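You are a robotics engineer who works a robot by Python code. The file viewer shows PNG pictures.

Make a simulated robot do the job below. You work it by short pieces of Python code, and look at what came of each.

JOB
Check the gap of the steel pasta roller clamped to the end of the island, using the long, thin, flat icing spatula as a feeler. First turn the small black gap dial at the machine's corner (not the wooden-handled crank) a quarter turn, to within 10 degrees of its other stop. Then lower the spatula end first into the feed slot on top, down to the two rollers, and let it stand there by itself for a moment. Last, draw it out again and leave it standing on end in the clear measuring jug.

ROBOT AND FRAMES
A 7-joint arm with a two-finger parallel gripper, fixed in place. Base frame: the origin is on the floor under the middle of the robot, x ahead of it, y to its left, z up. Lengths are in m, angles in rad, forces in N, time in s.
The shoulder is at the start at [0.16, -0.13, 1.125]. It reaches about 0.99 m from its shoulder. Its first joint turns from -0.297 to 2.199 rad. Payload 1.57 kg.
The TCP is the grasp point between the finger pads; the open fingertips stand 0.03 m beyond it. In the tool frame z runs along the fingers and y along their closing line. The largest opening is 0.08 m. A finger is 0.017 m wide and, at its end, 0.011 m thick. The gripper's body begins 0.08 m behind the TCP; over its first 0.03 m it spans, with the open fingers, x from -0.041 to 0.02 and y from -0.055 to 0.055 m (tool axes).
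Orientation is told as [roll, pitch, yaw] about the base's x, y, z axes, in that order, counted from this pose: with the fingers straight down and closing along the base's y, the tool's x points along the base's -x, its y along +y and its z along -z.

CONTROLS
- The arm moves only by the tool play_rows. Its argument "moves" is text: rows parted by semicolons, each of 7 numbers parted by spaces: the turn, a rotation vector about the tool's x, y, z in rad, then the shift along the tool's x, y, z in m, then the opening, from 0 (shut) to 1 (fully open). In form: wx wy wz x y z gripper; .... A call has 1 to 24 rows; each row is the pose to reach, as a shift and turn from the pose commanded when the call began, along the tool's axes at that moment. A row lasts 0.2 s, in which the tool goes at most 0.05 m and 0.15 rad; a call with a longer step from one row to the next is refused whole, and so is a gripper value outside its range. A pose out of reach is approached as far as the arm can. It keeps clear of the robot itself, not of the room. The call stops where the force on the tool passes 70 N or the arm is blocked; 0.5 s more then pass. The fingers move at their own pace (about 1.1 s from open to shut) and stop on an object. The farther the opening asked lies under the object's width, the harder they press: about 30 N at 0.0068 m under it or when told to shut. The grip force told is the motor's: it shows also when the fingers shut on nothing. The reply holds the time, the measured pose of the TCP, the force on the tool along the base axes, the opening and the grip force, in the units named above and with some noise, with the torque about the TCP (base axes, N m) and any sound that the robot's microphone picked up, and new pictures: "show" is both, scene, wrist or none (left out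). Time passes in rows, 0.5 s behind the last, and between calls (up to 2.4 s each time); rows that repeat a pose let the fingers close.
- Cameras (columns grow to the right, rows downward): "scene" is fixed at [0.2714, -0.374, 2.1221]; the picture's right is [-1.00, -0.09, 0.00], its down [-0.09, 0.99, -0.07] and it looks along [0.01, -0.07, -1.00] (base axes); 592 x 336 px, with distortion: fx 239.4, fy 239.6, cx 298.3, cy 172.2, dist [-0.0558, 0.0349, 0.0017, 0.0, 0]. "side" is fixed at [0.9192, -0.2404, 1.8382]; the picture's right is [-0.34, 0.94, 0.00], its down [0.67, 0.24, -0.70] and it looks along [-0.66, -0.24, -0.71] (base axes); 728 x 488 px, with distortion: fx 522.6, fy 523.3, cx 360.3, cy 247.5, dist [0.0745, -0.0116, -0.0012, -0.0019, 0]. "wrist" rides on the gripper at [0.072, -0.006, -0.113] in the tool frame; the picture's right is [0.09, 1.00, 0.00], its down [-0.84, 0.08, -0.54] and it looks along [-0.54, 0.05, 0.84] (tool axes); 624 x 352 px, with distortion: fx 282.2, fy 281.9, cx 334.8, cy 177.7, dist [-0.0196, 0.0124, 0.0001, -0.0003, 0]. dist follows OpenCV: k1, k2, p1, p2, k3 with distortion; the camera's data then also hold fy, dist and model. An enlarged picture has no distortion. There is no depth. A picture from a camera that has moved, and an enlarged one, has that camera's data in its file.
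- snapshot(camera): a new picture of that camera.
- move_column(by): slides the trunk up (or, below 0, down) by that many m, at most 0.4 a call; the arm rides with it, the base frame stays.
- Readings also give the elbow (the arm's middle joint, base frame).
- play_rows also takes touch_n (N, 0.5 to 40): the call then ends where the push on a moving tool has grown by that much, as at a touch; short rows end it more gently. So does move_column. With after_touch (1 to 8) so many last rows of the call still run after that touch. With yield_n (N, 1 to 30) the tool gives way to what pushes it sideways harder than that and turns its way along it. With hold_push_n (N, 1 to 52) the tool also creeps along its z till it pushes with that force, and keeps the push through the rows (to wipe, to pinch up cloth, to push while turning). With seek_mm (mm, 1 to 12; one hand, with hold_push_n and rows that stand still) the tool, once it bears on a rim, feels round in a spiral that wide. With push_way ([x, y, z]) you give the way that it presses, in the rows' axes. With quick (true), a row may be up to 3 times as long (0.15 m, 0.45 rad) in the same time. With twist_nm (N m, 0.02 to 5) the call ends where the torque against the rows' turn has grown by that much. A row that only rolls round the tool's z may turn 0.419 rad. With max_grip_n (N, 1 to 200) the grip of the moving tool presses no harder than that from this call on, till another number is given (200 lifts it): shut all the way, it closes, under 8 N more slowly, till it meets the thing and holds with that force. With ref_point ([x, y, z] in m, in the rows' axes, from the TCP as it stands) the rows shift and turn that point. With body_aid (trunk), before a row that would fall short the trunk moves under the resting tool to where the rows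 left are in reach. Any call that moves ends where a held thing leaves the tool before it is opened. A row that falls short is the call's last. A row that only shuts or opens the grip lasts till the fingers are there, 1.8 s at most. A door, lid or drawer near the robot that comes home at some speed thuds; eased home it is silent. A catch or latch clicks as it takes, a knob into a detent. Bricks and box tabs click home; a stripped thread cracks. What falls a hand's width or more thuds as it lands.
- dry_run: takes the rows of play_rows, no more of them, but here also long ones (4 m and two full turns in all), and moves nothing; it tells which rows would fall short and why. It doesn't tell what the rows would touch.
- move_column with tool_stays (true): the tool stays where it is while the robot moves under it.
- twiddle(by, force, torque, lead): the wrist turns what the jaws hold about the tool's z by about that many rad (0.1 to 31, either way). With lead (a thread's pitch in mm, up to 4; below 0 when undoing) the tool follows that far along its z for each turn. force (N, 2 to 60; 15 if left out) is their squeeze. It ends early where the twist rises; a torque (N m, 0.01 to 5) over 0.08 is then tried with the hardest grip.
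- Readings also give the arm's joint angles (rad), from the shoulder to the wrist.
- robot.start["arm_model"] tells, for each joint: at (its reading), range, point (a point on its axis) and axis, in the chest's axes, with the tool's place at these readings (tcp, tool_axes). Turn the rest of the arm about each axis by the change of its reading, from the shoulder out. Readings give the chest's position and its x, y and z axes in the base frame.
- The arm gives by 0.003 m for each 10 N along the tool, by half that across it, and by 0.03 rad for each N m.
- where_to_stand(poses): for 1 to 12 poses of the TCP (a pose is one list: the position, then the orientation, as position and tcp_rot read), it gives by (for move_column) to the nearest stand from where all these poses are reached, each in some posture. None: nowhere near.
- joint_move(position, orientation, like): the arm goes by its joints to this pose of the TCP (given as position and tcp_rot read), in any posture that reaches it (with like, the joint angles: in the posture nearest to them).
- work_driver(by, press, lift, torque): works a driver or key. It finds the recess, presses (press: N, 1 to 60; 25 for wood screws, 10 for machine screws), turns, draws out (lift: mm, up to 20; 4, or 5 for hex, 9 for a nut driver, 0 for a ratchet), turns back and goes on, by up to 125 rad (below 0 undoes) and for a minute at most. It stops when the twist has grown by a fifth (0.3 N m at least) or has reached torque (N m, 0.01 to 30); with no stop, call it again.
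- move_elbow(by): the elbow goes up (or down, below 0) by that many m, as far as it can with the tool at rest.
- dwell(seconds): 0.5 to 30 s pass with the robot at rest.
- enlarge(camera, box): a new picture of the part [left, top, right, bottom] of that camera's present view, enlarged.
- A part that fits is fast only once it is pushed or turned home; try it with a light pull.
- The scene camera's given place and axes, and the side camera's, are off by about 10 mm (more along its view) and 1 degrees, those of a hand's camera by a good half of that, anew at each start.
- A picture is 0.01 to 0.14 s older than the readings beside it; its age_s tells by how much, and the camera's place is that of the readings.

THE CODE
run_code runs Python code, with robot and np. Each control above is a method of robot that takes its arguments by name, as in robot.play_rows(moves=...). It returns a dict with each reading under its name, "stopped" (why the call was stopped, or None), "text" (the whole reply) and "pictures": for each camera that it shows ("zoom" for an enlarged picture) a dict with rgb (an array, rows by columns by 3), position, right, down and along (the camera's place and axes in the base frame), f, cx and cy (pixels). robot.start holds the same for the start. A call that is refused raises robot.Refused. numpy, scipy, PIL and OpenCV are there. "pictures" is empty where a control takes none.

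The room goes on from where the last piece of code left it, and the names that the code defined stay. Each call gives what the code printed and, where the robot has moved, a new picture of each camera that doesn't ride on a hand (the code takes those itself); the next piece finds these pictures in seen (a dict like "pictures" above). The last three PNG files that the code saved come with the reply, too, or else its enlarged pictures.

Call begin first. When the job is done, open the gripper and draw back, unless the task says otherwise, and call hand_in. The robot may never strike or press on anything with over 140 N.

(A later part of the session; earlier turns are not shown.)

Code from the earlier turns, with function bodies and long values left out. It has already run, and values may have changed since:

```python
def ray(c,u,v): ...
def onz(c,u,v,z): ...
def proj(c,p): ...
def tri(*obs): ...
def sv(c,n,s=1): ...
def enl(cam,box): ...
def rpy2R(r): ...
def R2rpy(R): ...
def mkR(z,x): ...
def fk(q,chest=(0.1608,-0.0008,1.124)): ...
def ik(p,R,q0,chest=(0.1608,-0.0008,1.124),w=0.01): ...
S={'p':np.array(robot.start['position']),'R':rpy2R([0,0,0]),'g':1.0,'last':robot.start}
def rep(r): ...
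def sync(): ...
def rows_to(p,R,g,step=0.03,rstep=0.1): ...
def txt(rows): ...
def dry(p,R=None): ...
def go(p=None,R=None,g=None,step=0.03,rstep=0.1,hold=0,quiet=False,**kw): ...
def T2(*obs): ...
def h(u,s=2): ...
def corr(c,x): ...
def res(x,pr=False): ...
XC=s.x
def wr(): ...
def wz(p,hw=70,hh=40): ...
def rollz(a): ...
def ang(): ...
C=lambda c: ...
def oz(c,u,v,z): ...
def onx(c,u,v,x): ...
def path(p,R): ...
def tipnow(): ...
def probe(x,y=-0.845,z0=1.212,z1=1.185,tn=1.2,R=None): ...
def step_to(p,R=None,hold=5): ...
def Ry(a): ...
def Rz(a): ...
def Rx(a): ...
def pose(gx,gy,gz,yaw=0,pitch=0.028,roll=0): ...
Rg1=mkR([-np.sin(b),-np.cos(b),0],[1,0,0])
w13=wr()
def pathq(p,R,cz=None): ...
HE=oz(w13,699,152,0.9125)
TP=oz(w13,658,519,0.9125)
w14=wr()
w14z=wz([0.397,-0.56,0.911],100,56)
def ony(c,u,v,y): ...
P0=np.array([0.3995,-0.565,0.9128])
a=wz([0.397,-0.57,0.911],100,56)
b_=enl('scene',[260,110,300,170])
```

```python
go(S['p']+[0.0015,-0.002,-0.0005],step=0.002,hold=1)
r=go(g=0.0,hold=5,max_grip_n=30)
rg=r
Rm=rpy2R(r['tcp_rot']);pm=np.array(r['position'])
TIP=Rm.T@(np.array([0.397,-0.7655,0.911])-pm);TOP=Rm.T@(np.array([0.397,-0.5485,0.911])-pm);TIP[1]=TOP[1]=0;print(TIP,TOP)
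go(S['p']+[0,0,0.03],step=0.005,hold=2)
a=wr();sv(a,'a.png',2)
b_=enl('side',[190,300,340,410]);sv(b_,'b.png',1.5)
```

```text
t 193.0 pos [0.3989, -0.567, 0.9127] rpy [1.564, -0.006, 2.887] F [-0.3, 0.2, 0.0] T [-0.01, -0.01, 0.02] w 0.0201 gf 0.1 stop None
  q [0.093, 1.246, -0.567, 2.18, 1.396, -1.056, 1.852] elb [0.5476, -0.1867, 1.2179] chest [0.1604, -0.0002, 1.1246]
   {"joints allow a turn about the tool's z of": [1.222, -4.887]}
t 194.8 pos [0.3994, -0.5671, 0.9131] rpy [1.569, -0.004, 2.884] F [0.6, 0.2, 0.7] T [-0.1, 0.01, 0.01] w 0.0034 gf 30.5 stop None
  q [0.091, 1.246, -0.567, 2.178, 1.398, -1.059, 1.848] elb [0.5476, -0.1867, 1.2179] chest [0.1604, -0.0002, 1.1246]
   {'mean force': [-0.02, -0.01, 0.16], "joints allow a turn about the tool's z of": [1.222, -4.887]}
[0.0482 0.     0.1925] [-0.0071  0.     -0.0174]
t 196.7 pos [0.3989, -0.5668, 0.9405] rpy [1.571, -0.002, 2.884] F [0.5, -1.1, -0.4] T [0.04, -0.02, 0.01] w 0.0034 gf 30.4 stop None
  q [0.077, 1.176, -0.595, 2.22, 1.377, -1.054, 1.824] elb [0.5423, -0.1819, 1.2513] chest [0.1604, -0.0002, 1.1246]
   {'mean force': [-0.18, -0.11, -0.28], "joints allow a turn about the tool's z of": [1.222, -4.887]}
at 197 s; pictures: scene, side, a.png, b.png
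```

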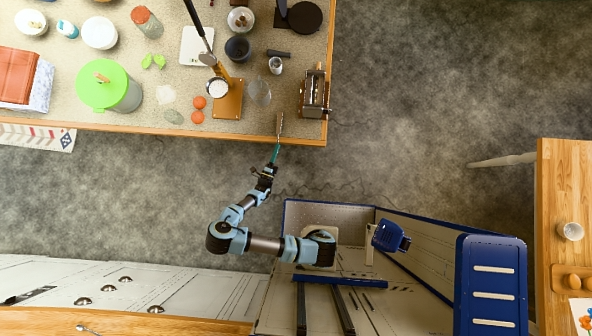

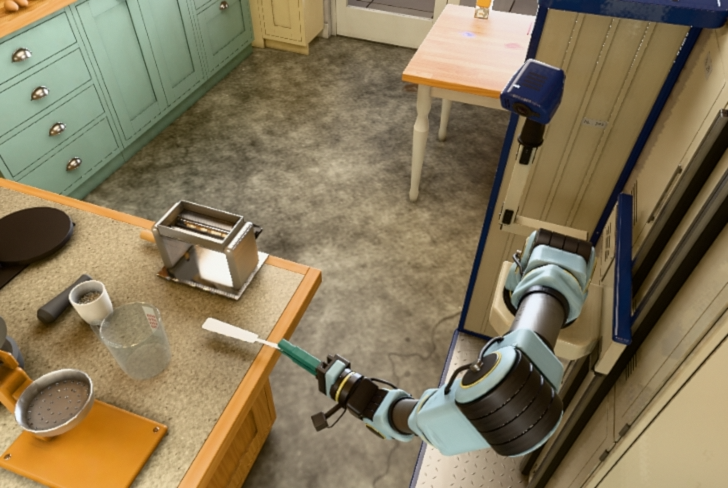

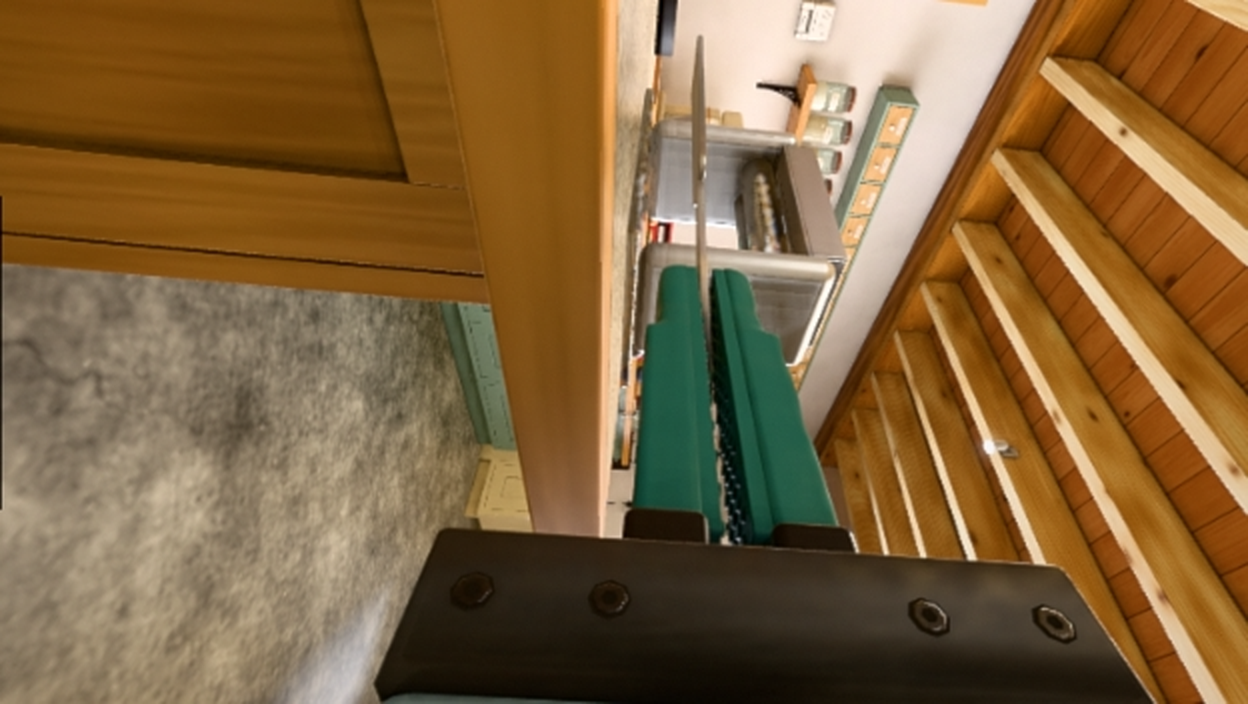

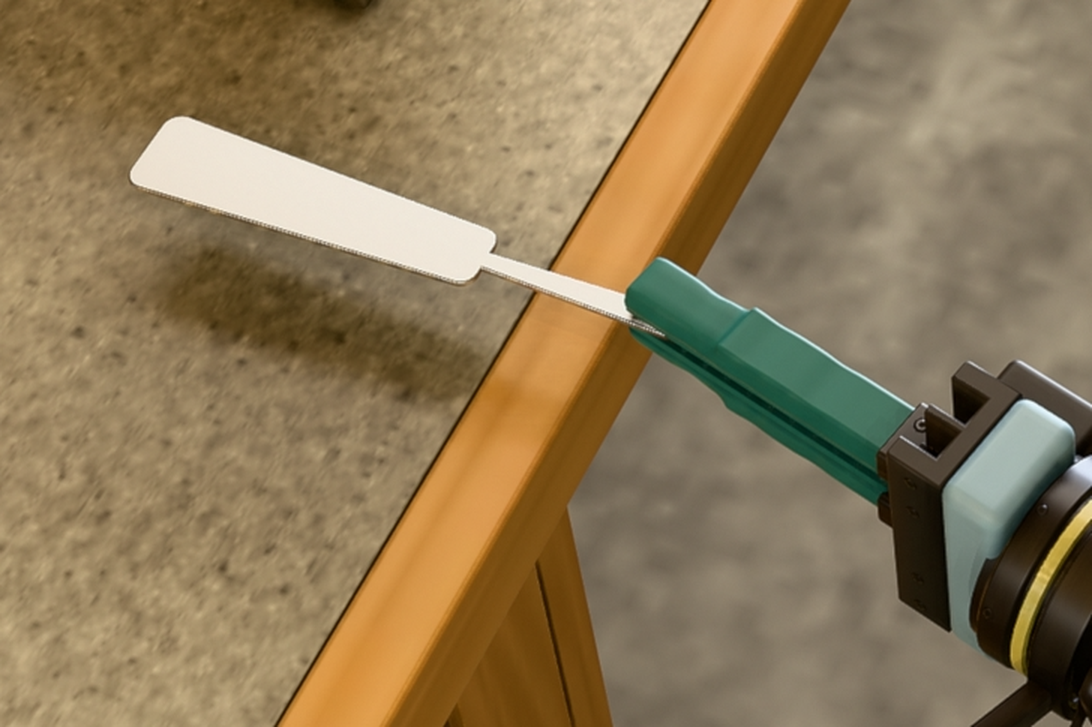

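```python
dvec=(TIP-TOP)/np.linalg.norm(TIP-TOP);b=np.arctan2(dvec[0],dvec[2]);print(np.degrees(b))
Ri=mkR([0,-np.sin(b),-np.cos(b)],[0,1,0]);print(Ri@dvec)
go([0.42,-0.58,1.10],step=0.02)
path([0.38,-0.68,1.30],Ri);pathq([0.38,-0.68,1.30],Ri);dry([0.38,-0.68,1.30],Ri)
```

```text
14.75890845729052
[ 0. -0. -1.]
t 198.8 pos [0.4198, -0.5801, 1.099] rpy [1.571, -0.002, 2.884] F [-0.6, 0.6, -0.7] T [0.04, -0.03, 0.03] w 0.0034 gf 29.5 stop None
  q [-0.017, 0.778, -0.782, 2.274, 1.326, -1.005, 1.473] elb [0.462, -0.1527, 1.3906] chest [0.1614, 0.0002, 1.124]
   {"joints allow a turn about the tool's z of": [1.571, -4.538]}
[ 0.4156 -0.5911  1.1222] tip [ 0.4371 -0.7864  1.0944] wrist [ 0.4457 -0.3694  1.146 ]
[ 0.4111 -0.6022  1.1444] tip [ 0.4526 -0.7874  1.0866] wrist [ 0.4165 -0.3832  1.1956]
[ 0.4067 -0.6133  1.1667] tip [ 0.4623 -0.7821  1.0783] wrist [ 0.3919 -0.4039  1.2475]
[ 0.4022 -0.6244  1.1889] tip [ 0.4653 -0.7712  1.0712] wrist [ 0.3731 -0.4309  1.2999]
[ 0.3978 -0.6356  1.2111] tip [ 0.4613 -0.756   1.0668] wrist [ 0.3609 -0.4635  1.3513]
[ 0.3933 -0.6467  1.2333] tip [ 0.4502 -0.738   1.0666] wrist [ 0.3556 -0.5004  1.4001]
[ 0.3889 -0.6578  1.2556] tip [ 0.4324 -0.7186  1.0718] wrist [ 0.3573 -0.5403  1.4448]
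[ 0.3844 -0.6689  1.2778] tip [ 0.4087 -0.6995  1.0832] wrist [ 0.3657 -0.5816  1.4843]
[ 0.38 -0.68  1.3 ] tip [ 0.38   -0.6824  1.1016] wrist [ 0.38   -0.6227  1.5176]
[ 0.4164 -0.5891  1.1182] [-0.01  0.66 -0.83  2.33  1.13 -0.92  1.37] 0.0 [ 0.43 -0.16  1.43] [ 0.45 -0.37  1.14]
[ 0.4127 -0.5982  1.1364] [-0.    0.53 -0.89  2.35  0.96 -0.81  1.22] 0.0 [ 0.38 -0.16  1.46] [ 0.43 -0.38  1.18]
[ 0.4091 -0.6073  1.1545] [-0.    0.4  -0.95  2.34  0.83 -0.66  1.04] 0.0 [ 0.34 -0.16  1.49] [ 0.4  -0.39  1.22]
[ 0.4055 -0.6164  1.1727] [-0.03  0.3  -1.05  2.3   0.78 -0.46  0.81] 0.0 [ 0.3  -0.16  1.5 ] [ 0.39 -0.41  1.26]
[ 0.4018 -0.6255  1.1909] [-0.14  0.28 -1.25  2.22  0.75 -0.19  0.63] 0.0 [ 0.29 -0.15  1.51] [ 0.37 -0.43  1.3 ]
[ 0.3982 -0.6345  1.2091] [-0.18  0.31 -1.39  2.11  0.65  0.1   0.57] 0.0 [ 0.29 -0.15  1.51] [ 0.36 -0.46  1.35]
[ 0.3945 -0.6436  1.2273] [-0.09  0.32 -1.39  1.97  0.55  0.36  0.5 ] 0.0 [ 0.3  -0.16  1.5 ] [ 0.36 -0.49  1.39]
[ 0.3909 -0.6527  1.2455] [ 0.05  0.34 -1.32  1.81  0.5   0.62  0.4 ] 0.0 [ 0.3  -0.17  1.5 ] [ 0.36 -0.52  1.43]
[ 0.3873 -0.6618  1.2636] [ 0.21  0.39 -1.23  1.64  0.48  0.88  0.29] 0.0 [ 0.32 -0.2   1.49] [ 0.36 -0.56  1.46]
[ 0.3836 -0.6709  1.2818] [ 0.36  0.46 -1.16  1.44  0.47  1.13  0.18] 0.0 [ 0.33 -0.23  1.48] [ 0.37 -0.59  1.49]
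[ 0.38 -0.68  1.3 ] [ 0.51  0.54 -1.09  1.23  0.46  1.38  0.07] 0.0 [ 0.34 -0.27  1.46] [ 0.38 -0.62  1.52]
every row is in reach
at 199 s; pictures: scene, side
```

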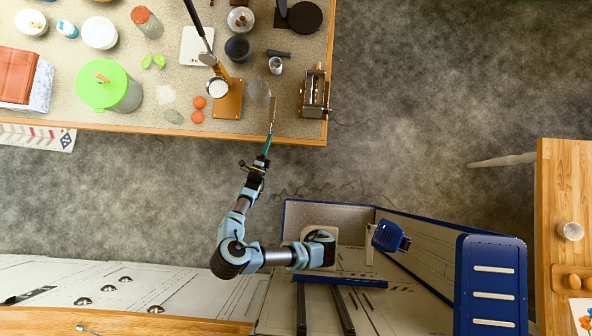

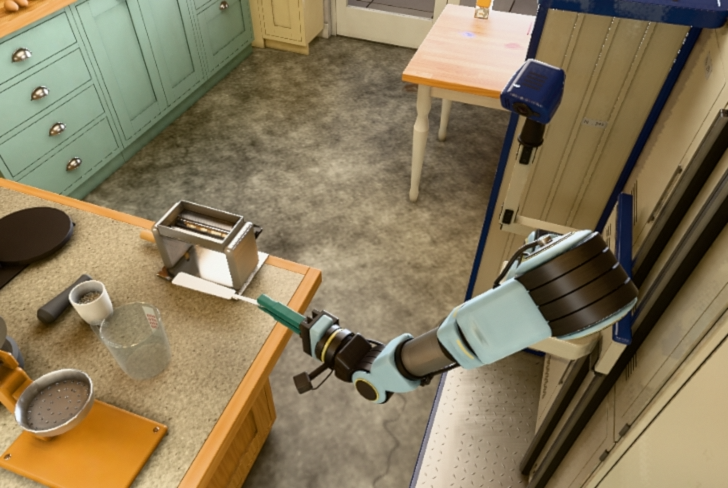

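```python
r=robot.move_column(by=0.07);rep(r);S['p']=S['p']+[0,0,0.07]
dry([0.38,-0.68,1.33],Ri)
go([0.38,-0.68,1.33],Ri,step=0.02,rstep=0.08)
w15=wr();sv(w15,'a.png',2)
dry([0.2355,-0.83,1.28],Ri)
```

```text
t 200.2 pos [0.4183, -0.5782, 1.1686] rpy [1.571, -0.002, 2.884] F [0.4, 0.3, -0.1] T [0.06, -0.01, 0.01] w 0.0034 gf 29.9 stop None
  q [-0.021, 0.784, -0.787, 2.278, 1.325, -1.002, 1.478] elb [0.4627, -0.1498, 1.4644] chest [0.1593, -0.0005, 1.1947]
every row is in reach
t 206.4 pos [0.3801, -0.6795, 1.3274] rpy [-0.003, -0.253, -1.569] F [-0.6, 0.7, -1.0] T [-0.01, -0.02, -0.01] w 0.0034 gf 30.0 stop None
  q [0.506, 0.527, -1.028, 1.346, 0.424, 1.258, 0.077] elb [0.3388, -0.2667, 1.5325] chest [0.1592, -0.0009, 1.1947]
   {"joints allow a turn about the tool's z of": [3.316, -3.316]}
every row is in reach
at 206 s; pictures: scene, side, a.png
```

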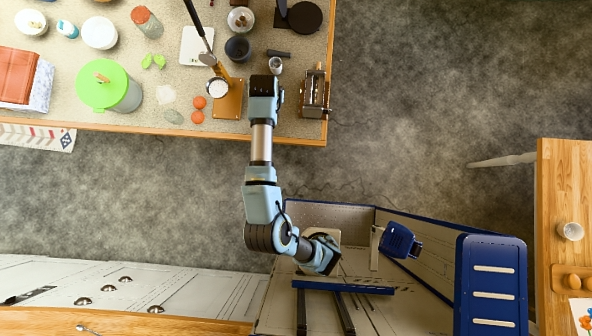

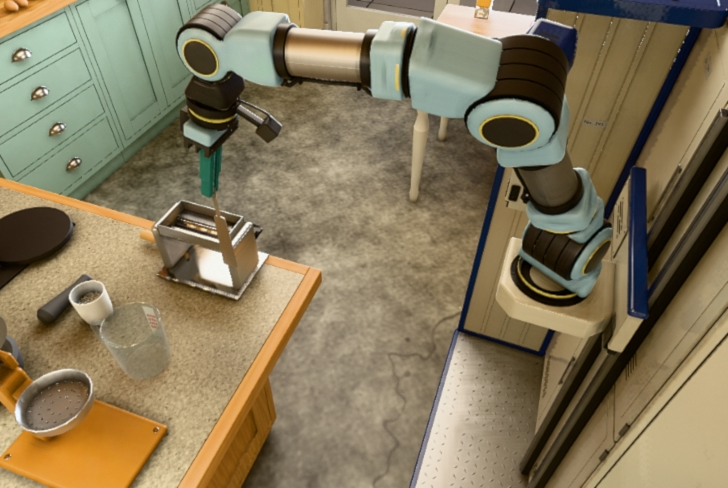

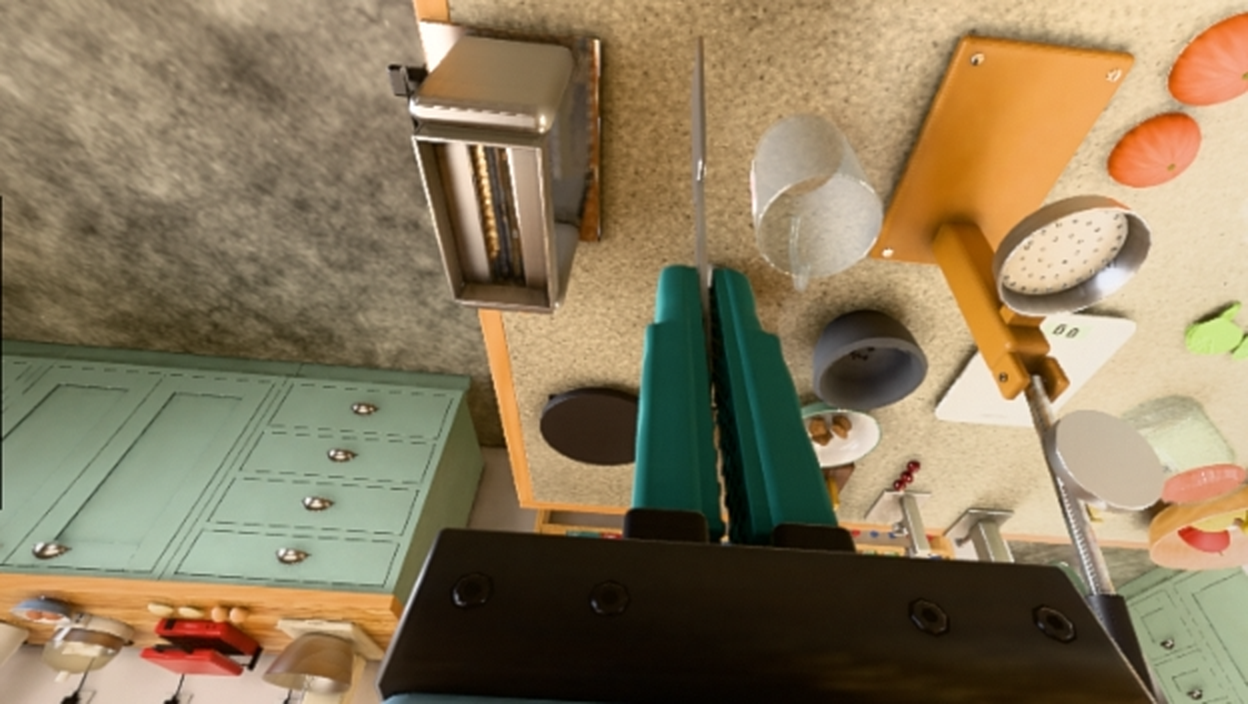

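```python
go([0.2355,-0.835,1.30],Ri,step=0.02,quiet=True)
go([0.2355,-0.835,1.230],Ri,step=0.006,touch_n=3)
print(tipnow())
def look(n='a.png'):
    c=wz(tipnow()+[0,0,0.01],55,31);sv(c,n,2);return c
c1=look()
w16=wr();sv(w16,'b.png',2)
s2=enl('side',[150,130,280,260]);sv(s2,'c.png',1.5)
print(proj(c1,tipnow())*2,proj(c1,[0.2355,tipnow()[1],1.015])*2)
```

```text
t 213.0 pos [0.235, -0.8362, 1.2296] rpy [-0.002, -0.255, -1.569] F [0.4, -0.8, -1.1] T [-0.03, -0.01, 0.01] w 0.0034 gf 29.6 stop None
  q [1.07, 0.836, -0.846, 1.037, 0.646, 1.239, -0.213] elb [0.2865, -0.4214, 1.4466] chest [0.1598, -0.0016, 1.1946]
   {"joints allow a turn about the tool's z of": [3.316, -3.142]}
[ 0.2346 -0.8381  1.0312]
[631.8572 311.6859] [640.3474 246.1812]
at 213 s; pictures: scene, side, a.png, b.png, c.png
```

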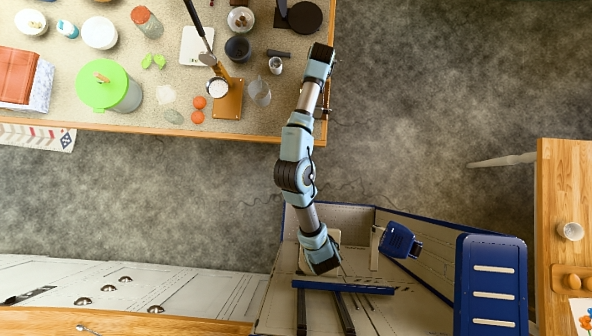

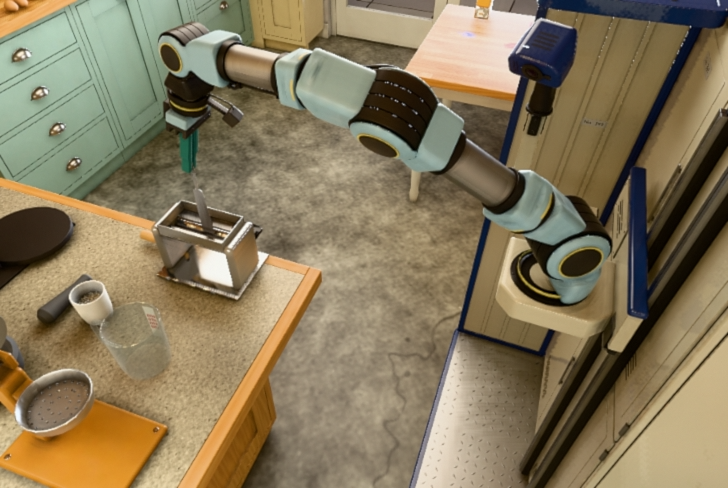

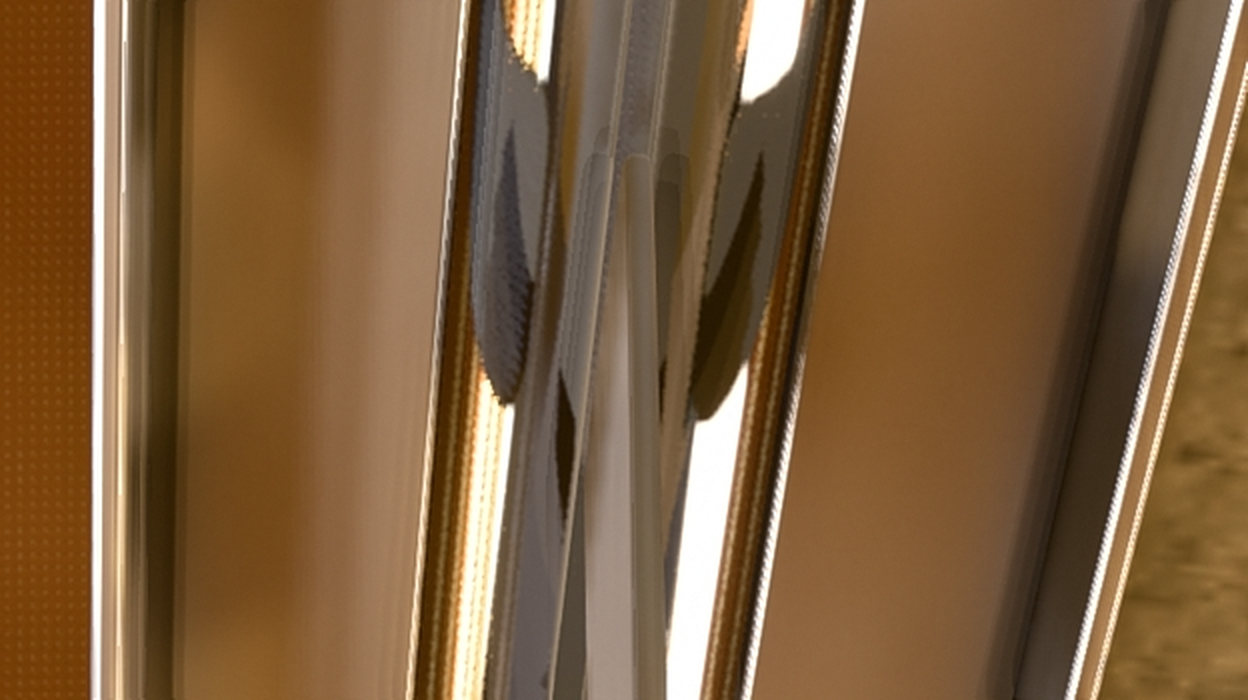

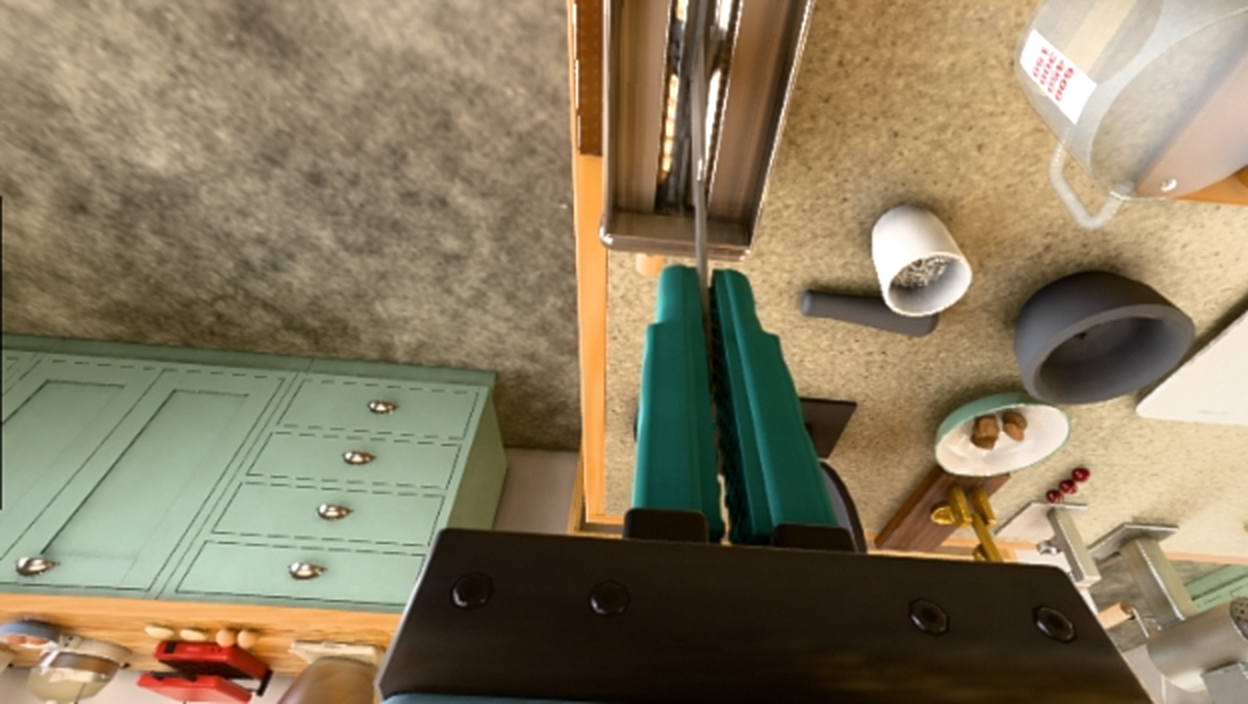

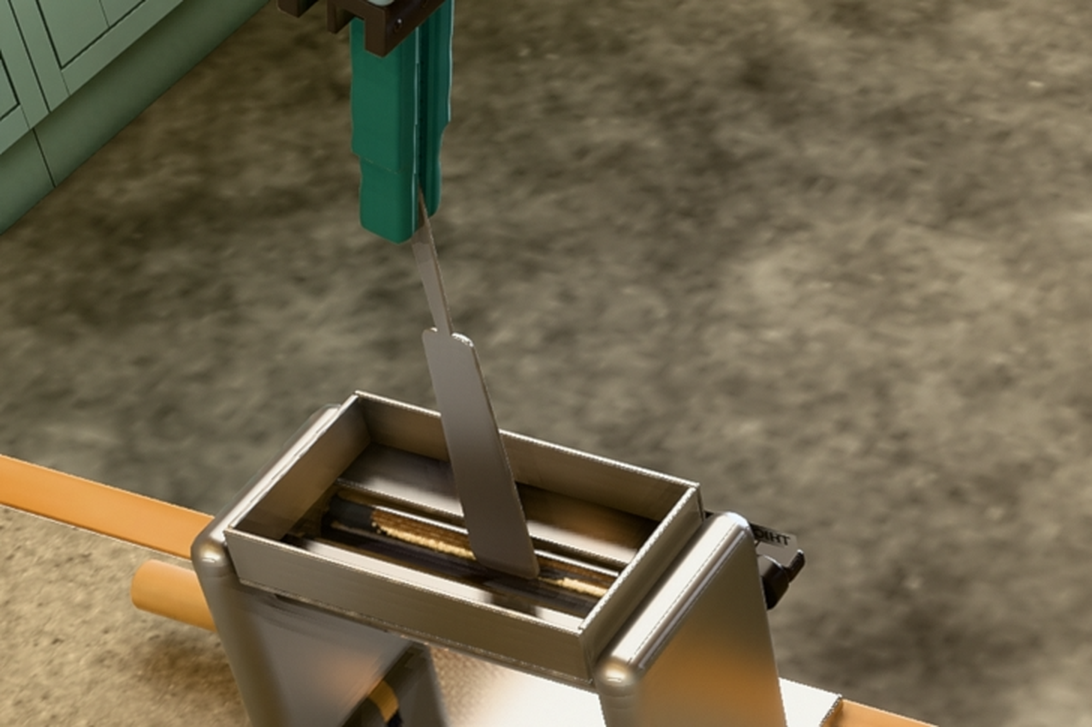

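```python
X0=0.2358
for z in np.arange(1.226,1.205,-0.0015):
    r=step_to([X0,-0.835,z],Ri,hold=4)
    if r['mean force'][2]>2.0: break
c1=look()
s4=enl('side',[178,205,228,245]);sv(s4,'c.png',1.5)
```

```text
cmd [ 0.2358 -0.835   1.226 ] tcp [0.2358, -0.8345, 1.2251] tip [ 0.2354 -0.8364  1.0267] F [0.0, 0.29, -0.59] T [-0.01, 0.02, 0.03] w 0.0034
cmd [ 0.2358 -0.835   1.2245] tcp [0.2367, -0.8343, 1.2239] tip [ 0.2357 -0.8362  1.0255] F [-0.35, -0.01, -0.26] T [0.05, 0.07, 0.0] w 0.0034
cmd [ 0.2358 -0.835   1.223 ] tcp [0.234, -0.8348, 1.2222] tip [ 0.233  -0.8367  1.0238] F [-0.4, 0.05, -0.65] T [0.0, 0.07, 0.0] w 0.0034
cmd [ 0.2358 -0.835   1.2215] tcp [0.2352, -0.8342, 1.2205] tip [ 0.2342 -0.8359  1.0221] F [-0.76, 0.06, -0.21] T [-0.03, 0.16, 0.01] w 0.0034
cmd [ 0.2358 -0.835   1.22  ] tcp [0.235, -0.8345, 1.2202] tip [ 0.234  -0.8362  1.0218] F [-1.03, 0.01, 2.02] T [0.09, 0.14, 0.0] w 0.0034
at 219 s; pictures: scene, side, a.png, c.png
```

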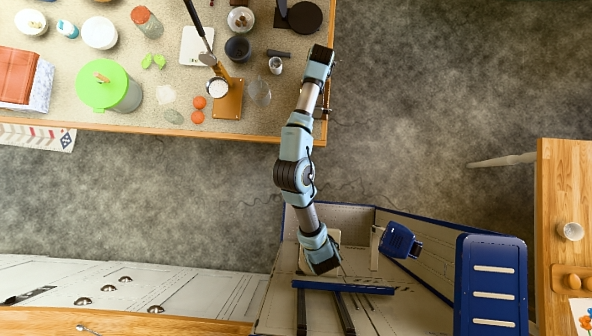

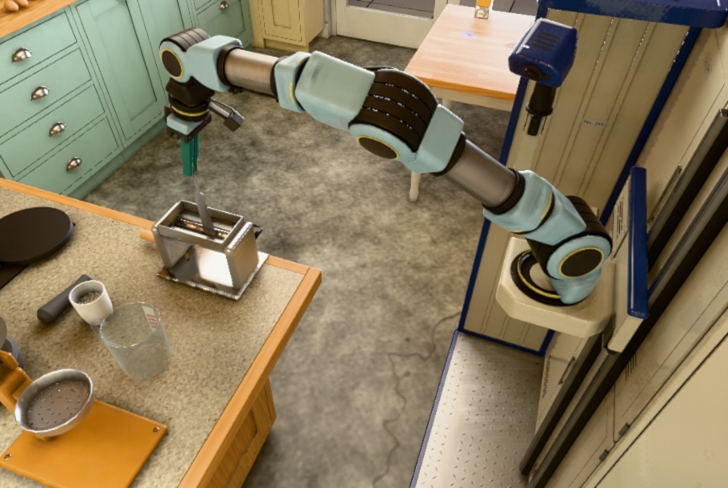

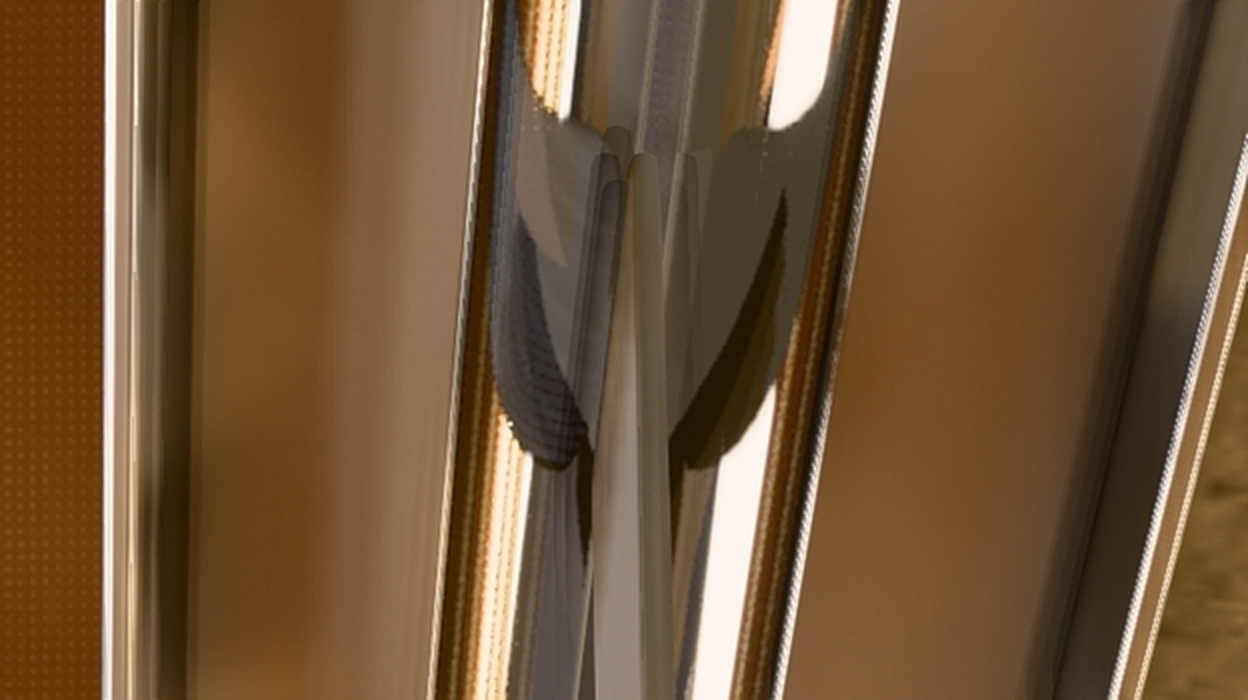

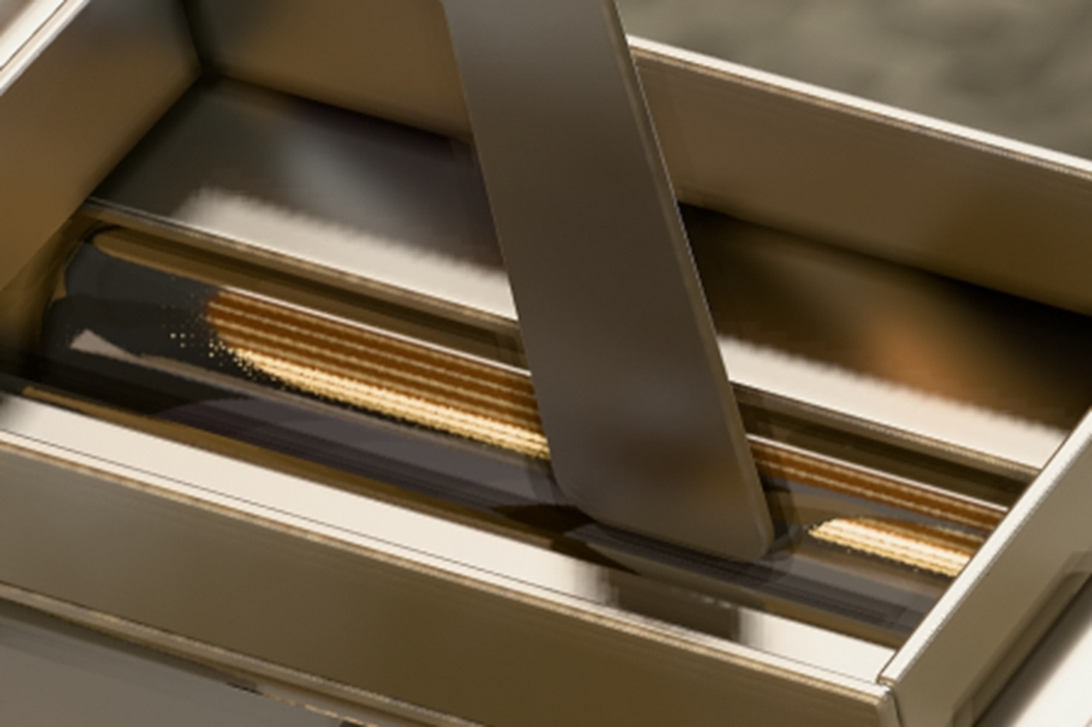

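```python
def meas():
    T=[];F=[]
    for i in range(3):
        d=robot.dwell(seconds=0.5);T.append(d['torque']);F.append(d['ft_force'])
    S['last']=d;return np.mean(F,0),np.mean(T,0)
for z in (1.2235,1.228):
    go([X0,-0.835,z+0.002],step=0.002,quiet=True)
    for sgn in (1,-1):
        for dx in (0,0.002,0.004,0.006,0.008,0.010):
            go([X0+sgn*dx,-0.835,z],step=0.001,quiet=True)
            F,T=meas();print(z,sgn*dx,'tip',tipnow(),'F',F.round(2),'T',T.round(3))
            if abs(T[1])>0.13: break
```

```text
1.2235 0 tip [ 0.236  -0.8366  1.0244] F [-0.1   0.23  0.1 ] T [0.003 0.013 0.01 ]
1.2235 0.002 tip [ 0.2356 -0.8362  1.0241] F [-0.9   0.03 -0.37] T [-0.057  0.263  0.013]
1.2235 0 tip [ 0.2341 -0.8362  1.024 ] F [-0.7   0.07 -0.8 ] T [-0.02   0.133  0.   ]
1.228 0 tip [ 0.2349 -0.8374  1.0292] F [ 0.03 -0.13 -0.67] T [-0.013  0.003  0.017]
1.228 0.002 tip [ 0.2375 -0.8366  1.0296] F [ 0.2   0.57 -0.8 ] T [-0.003  0.007 -0.01 ]
1.228 0.004 tip [ 0.2394 -0.8367  1.0292] F [ 0.3   0.03 -0.17] T [-0.007 -0.013  0.003]
1.228 0.006 tip [ 0.2398 -0.8362  1.0278] F [-1.03  0.03 -0.4 ] T [ 0.053  0.19  -0.01 ]
1.228 0 tip [ 0.2368 -0.837   1.0289] F [-0.03 -0.3  -0.57] T [ 0.007 -0.017  0.007]
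1.228 -0.002 tip [ 0.2345 -0.8362  1.0302] F [ 0.03 -0.17 -0.63] T [ 0.007 -0.017 -0.007]
1.228 -0.004 tip [ 0.2309 -0.836   1.0285] F [ 0.1  -0.3  -0.53] T [-0.007  0.017 -0.003]
1.228 -0.006 tip [ 0.2302 -0.8353  1.0305] F [ 0.3   0.37 -0.07] T [-0.003 -0.007 -0.007]
1.228 -0.008 tip [ 0.228  -0.8374  1.0301] F [-0.4   0.07 -0.73] T [-0.007  0.003  0.01 ]
1.228 -0.01 tip [ 0.2248 -0.8365  1.0293] F [ 0.37 -0.23  2.4 ] T [-0.02  -0.087 -0.007]
at 253 s; pictures: scene, side
```

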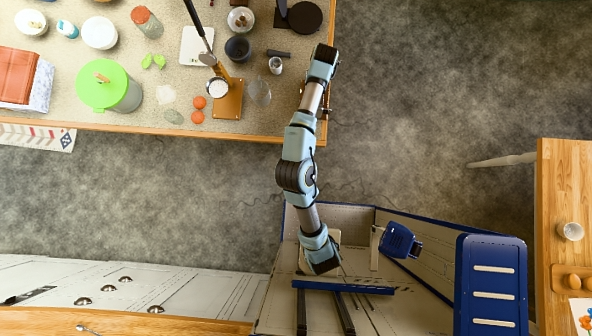

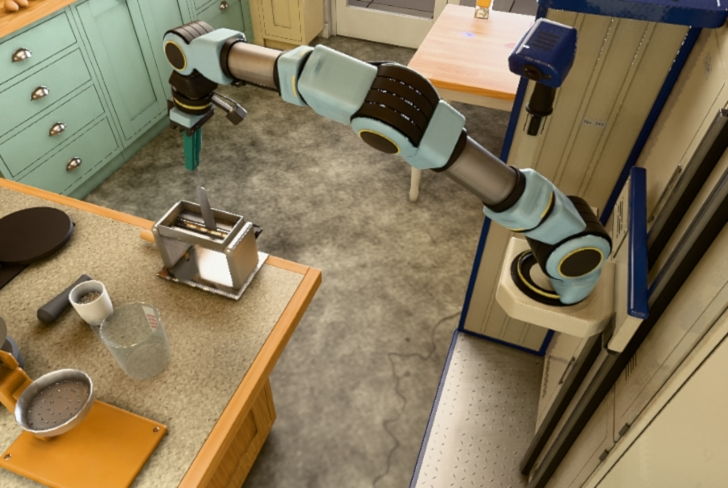

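```python
go([S['p'][0],-0.835,1.232],step=0.002,quiet=True)
X0=0.2336
go([X0,-0.835,1.230],step=0.002,quiet=True)
for z in np.arange(1.224,1.210,-0.001):
    r=step_to([X0,-0.835,z],Ri,hold=4)
    if r['mean force'][2]>5.0: break
print(meas(),S['last']['tcp_rot'])
c1=look()
```

```text
cmd [ 0.2336 -0.835   1.224 ] tcp [0.2327, -0.8337, 1.224] tip [ 0.2327 -0.8354  1.0256] F [-0.25, 0.15, 0.19] T [0.0, 0.0, -0.01] w 0.0034
cmd [ 0.2336 -0.835   1.223 ] tcp [0.2331, -0.8339, 1.2239] tip [ 0.2327 -0.8356  1.0255] F [-0.24, 0.39, 2.39] T [0.03, 0.06, 0.01] w 0.0034
cmd [ 0.2336 -0.835   1.222 ] tcp [0.2332, -0.8334, 1.2238] tip [ 0.2328 -0.8355  1.0254] F [-0.11, 0.03, 4.13] T [0.01, 0.03, -0.04] w 0.0034
cmd [ 0.2336 -0.835   1.221 ] tcp [0.2331, -0.8328, 1.2228] tip [ 0.2327 -0.8351  1.0244] F [0.01, -0.03, 6.25] T [-0.05, 0.02, 0.04] w 0.0034
(array([-0.0333, -0.    ,  6.0333]), array([-0.07  ,  0.0367,  0.0067])) [-0.002, -0.257, -1.57]
at 262 s; pictures: scene, side, a.png
```

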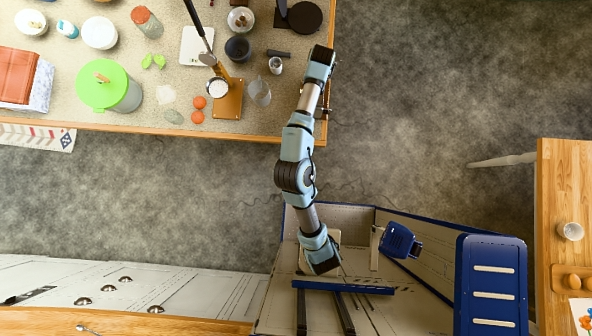

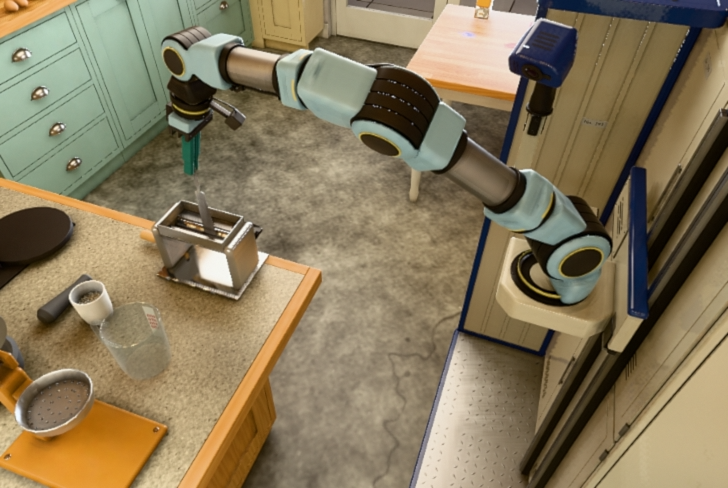

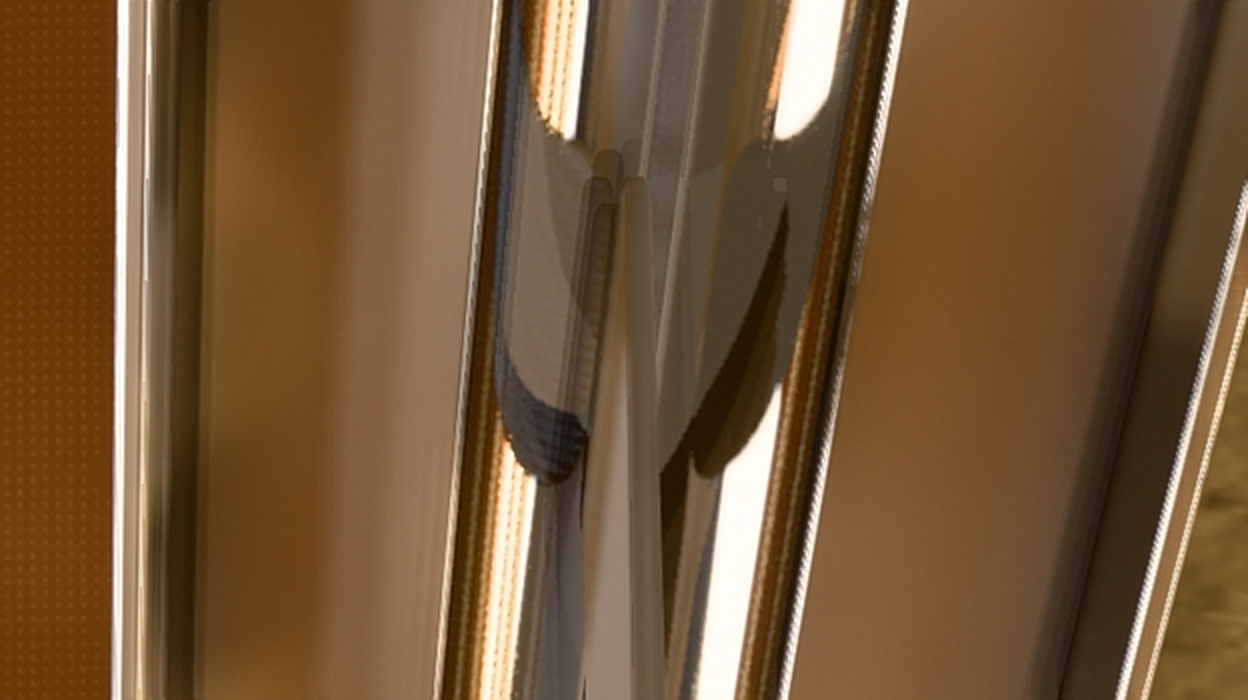

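```python
go([X0,-0.835,1.228],step=0.002,quiet=True)
X0=0.2356
go([X0,-0.835,1.228],step=0.002,quiet=True)
for z in np.arange(1.224,1.210,-0.001):
    r=step_to([X0,-0.835,z],Ri,hold=4)
    if r['mean force'][2]>5.0: break
print(meas(),S['last']['tcp_rot'])
def lookf(n='a.png'):
    c=corr(enl('wrist',[295,0,405,62]),XC);sv(c,n,2);return c
c1=lookf()
```

```text
cmd [ 0.2356 -0.835   1.224 ] tcp [0.2353, -0.8354, 1.223] tip [ 0.2351 -0.8373  1.0246] F [-0.21, 0.36, -0.57] T [-0.01, 0.01, 0.0] w 0.0034
cmd [ 0.2356 -0.835   1.223 ] tcp [0.2352, -0.8344, 1.2212] tip [ 0.2344 -0.8359  1.0228] F [-0.56, 0.12, -0.26] T [-0.01, 0.11, 0.02] w 0.0034
cmd [ 0.2356 -0.835   1.222 ] tcp [0.2353, -0.8344, 1.2212] tip [ 0.2345 -0.8359  1.0228] F [0.08, -0.13, -0.08] T [-0.02, 0.13, -0.01] w 0.0034
cmd [ 0.2356 -0.835   1.221 ] tcp [0.2349, -0.8343, 1.2213] tip [ 0.2337 -0.8362  1.0229] F [-0.59, 0.31, 0.47] T [-0.04, 0.15, -0.02] w 0.0034
cmd [ 0.2356 -0.835   1.22  ] tcp [0.2349, -0.835, 1.2211] tip [ 0.2339 -0.8359  1.0227] F [-0.74, 0.49, 2.23] T [0.15, 0.17, 0.03] w 0.0034
cmd [ 0.2356 -0.835   1.219 ] tcp [0.2349, -0.8351, 1.221] tip [ 0.2339 -0.836   1.0226] F [-0.82, 0.8, 4.29] T [0.16, 0.17, 0.04] w 0.0034
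cmd [ 0.2356 -0.835   1.218 ] tcp [0.2349, -0.8351, 1.2209] tip [ 0.2339 -0.8364  1.0225] F [-0.72, 1.02, 6.56] T [0.17, 0.12, 0.0] w 0.0034
(array([-0.7667,  1.1   ,  6.1333]), array([0.1433, 0.1767, 0.0067])) [-0.005, -0.252, -1.57]
at 273 s; pictures: scene, side, a.png
```

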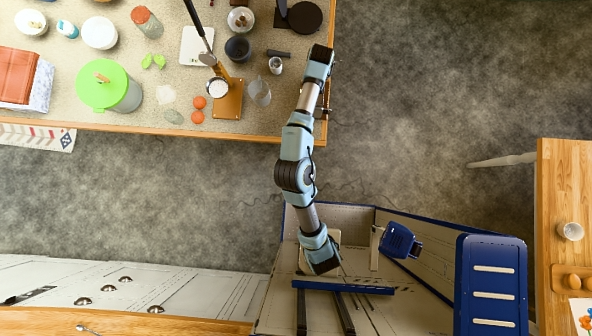

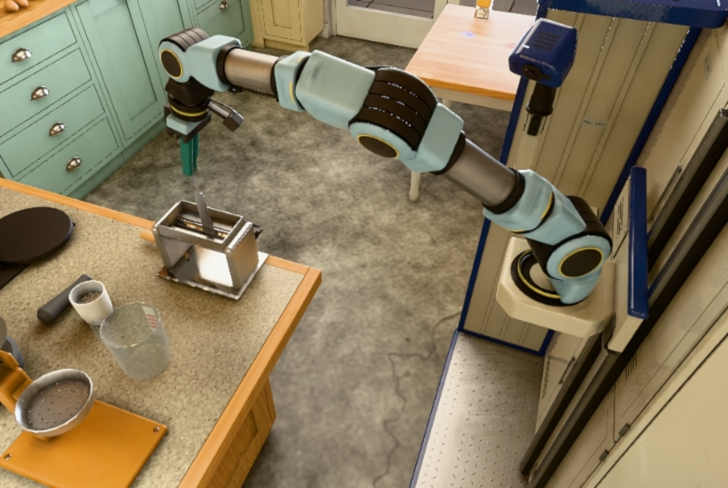

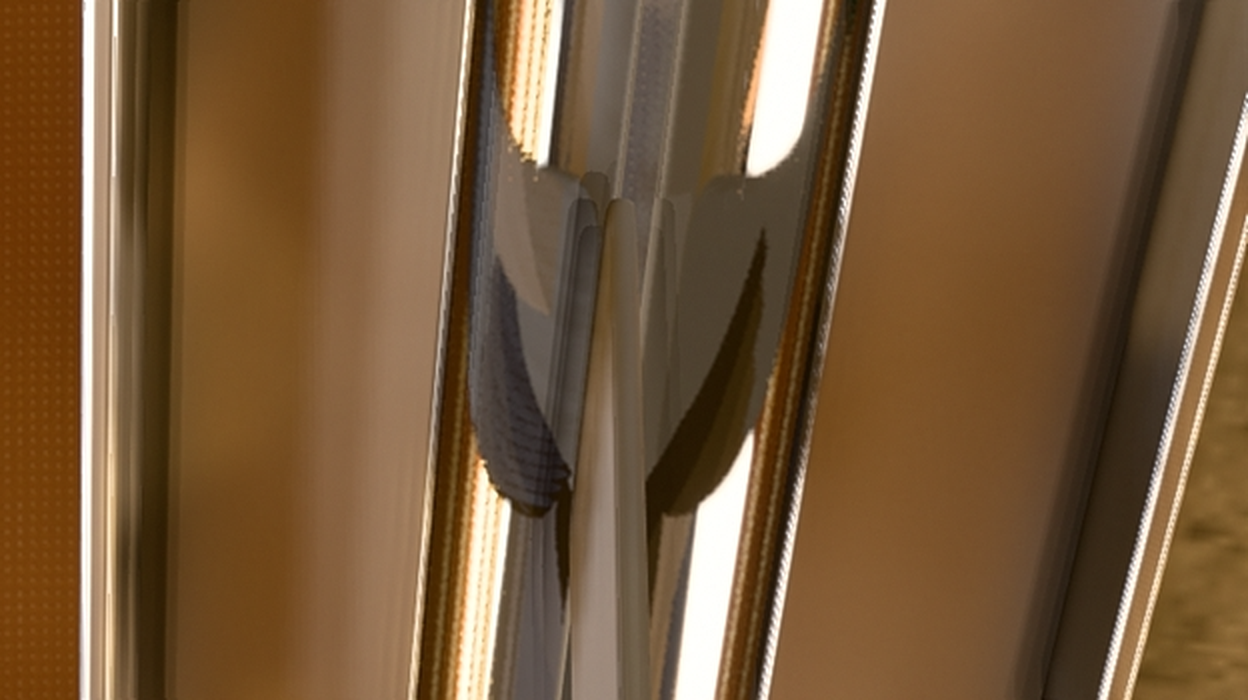

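```python
def trim(fz=2.5,n=6):
    for i in range(n):
        F,T=meas();print('tcp',S['last']['position'],S['last']['tcp_rot'],'tip',tipnow(),'F',F.round(2),'T',T.round(3))
        fx=-T[1]/0.198;fy=T[0]/0.198
        if abs(fx)<0.15 and abs(fy)<0.3 and abs(F[2]-fz)<1.5: break
        d=np.array([np.clip(fx*0.0016,-0.0012,0.0012),np.clip(fy*0.0008,-0.001,0.001),np.clip((F[2]-fz)*0.0003,-0.001,0.001)])
        go(S['p']+d,step=0.001,quiet=True)
trim()
```

```text
tcp [0.2349, -0.8352, 1.221] [-0.005, -0.252, -1.57] tip [ 0.2339 -0.8365  1.0226] F [-0.9   0.87  5.47] T [ 0.157  0.167 -0.007]
tcp [0.234, -0.835, 1.2215] [-0.001, -0.259, -1.57] tip [ 0.2338 -0.8377  1.0231] F [-0.13 -0.07  7.07] T [-0.007  0.07   0.013]
tcp [0.2335, -0.8347, 1.2216] [0.001, -0.259, -1.57] tip [ 0.2337 -0.8374  1.0232] F [-0.17 -0.47  4.53] T [-0.057 -0.003  0.003]
tcp [0.2335, -0.8347, 1.2216] [0.001, -0.259, -1.57] tip [ 0.2337 -0.8374  1.0232] F [-0.37  0.1   4.1 ] T [-0.037  0.    -0.02 ]
tcp [0.2335, -0.8347, 1.2216] [0.001, -0.259, -1.57] tip [ 0.2337 -0.8374  1.0232] F [ 0.07 -0.3   4.23] T [-0.057  0.003  0.   ]
tcp [0.2327, -0.8339, 1.2226] [0.003, -0.257, -1.572] tip [ 0.2333 -0.8362  1.0242] F [0.2  0.1  1.07] T [ 0.04  -0.08  -0.027]
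at 285 s; pictures: scene, side
```

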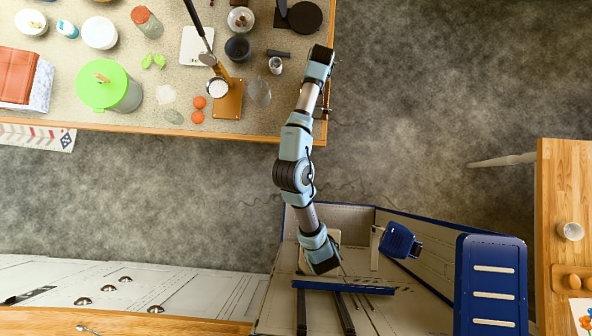

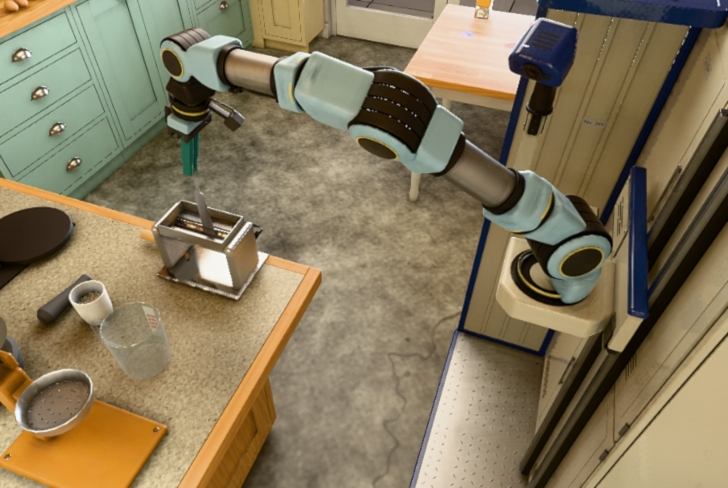

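```python
go(S['p']+[0.0004,0,-0.0005],step=0.001,quiet=True)
print(meas())
def lookh(n='b.png'):
    c=corr(enl('wrist',[200,20,500,190]),XC);sv(c,n,2);return c
go(g=0.09,hold=2)
c2=lookh('a.png')
go(g=0.2,hold=4)
c2=lookh('b.png')
s2=enl('side',[150,130,280,260]);sv(s2,'c.png',1.5)
```

```text
(array([-0.7   , -0.4667,  2.6   ]), array([-0.0533,  0.0967,  0.0233]))
t 287.3 pos [0.2351, -0.834, 1.2201] rpy [-0.005, -0.256, -1.569] F [0.5, -0.4, -0.1] T [-0.05, -0.02, 0.01] w 0.0064 gf 0.0 stop None
  q [1.056, 0.843, -0.859, 1.068, 0.66, 1.213, -0.229] elb [0.2919, -0.4192, 1.4447] chest [0.1603, -0.0, 1.1953]
   {'mean force': [-0.46, 0.05, 0.37], "joints allow a turn about the tool's z of": [3.316, -3.142]}
t 288.7 pos [0.235, -0.8343, 1.22] rpy [-0.007, -0.256, -1.569] F [-1.1, -0.2, -0.1] T [0.02, -0.02, -0.01] w 0.0165 gf 0.1 stop None
  q [1.058, 0.843, -0.859, 1.065, 0.658, 1.215, -0.229] elb [0.2899, -0.4206, 1.4439] chest [0.1603, -0.0, 1.1953]
   {'mean force': [0.01, -0.02, 0.05], "joints allow a turn about the tool's z of": [3.316, -3.142]}
at 289 s; pictures: scene, side, a.png, b.png, c.png
```

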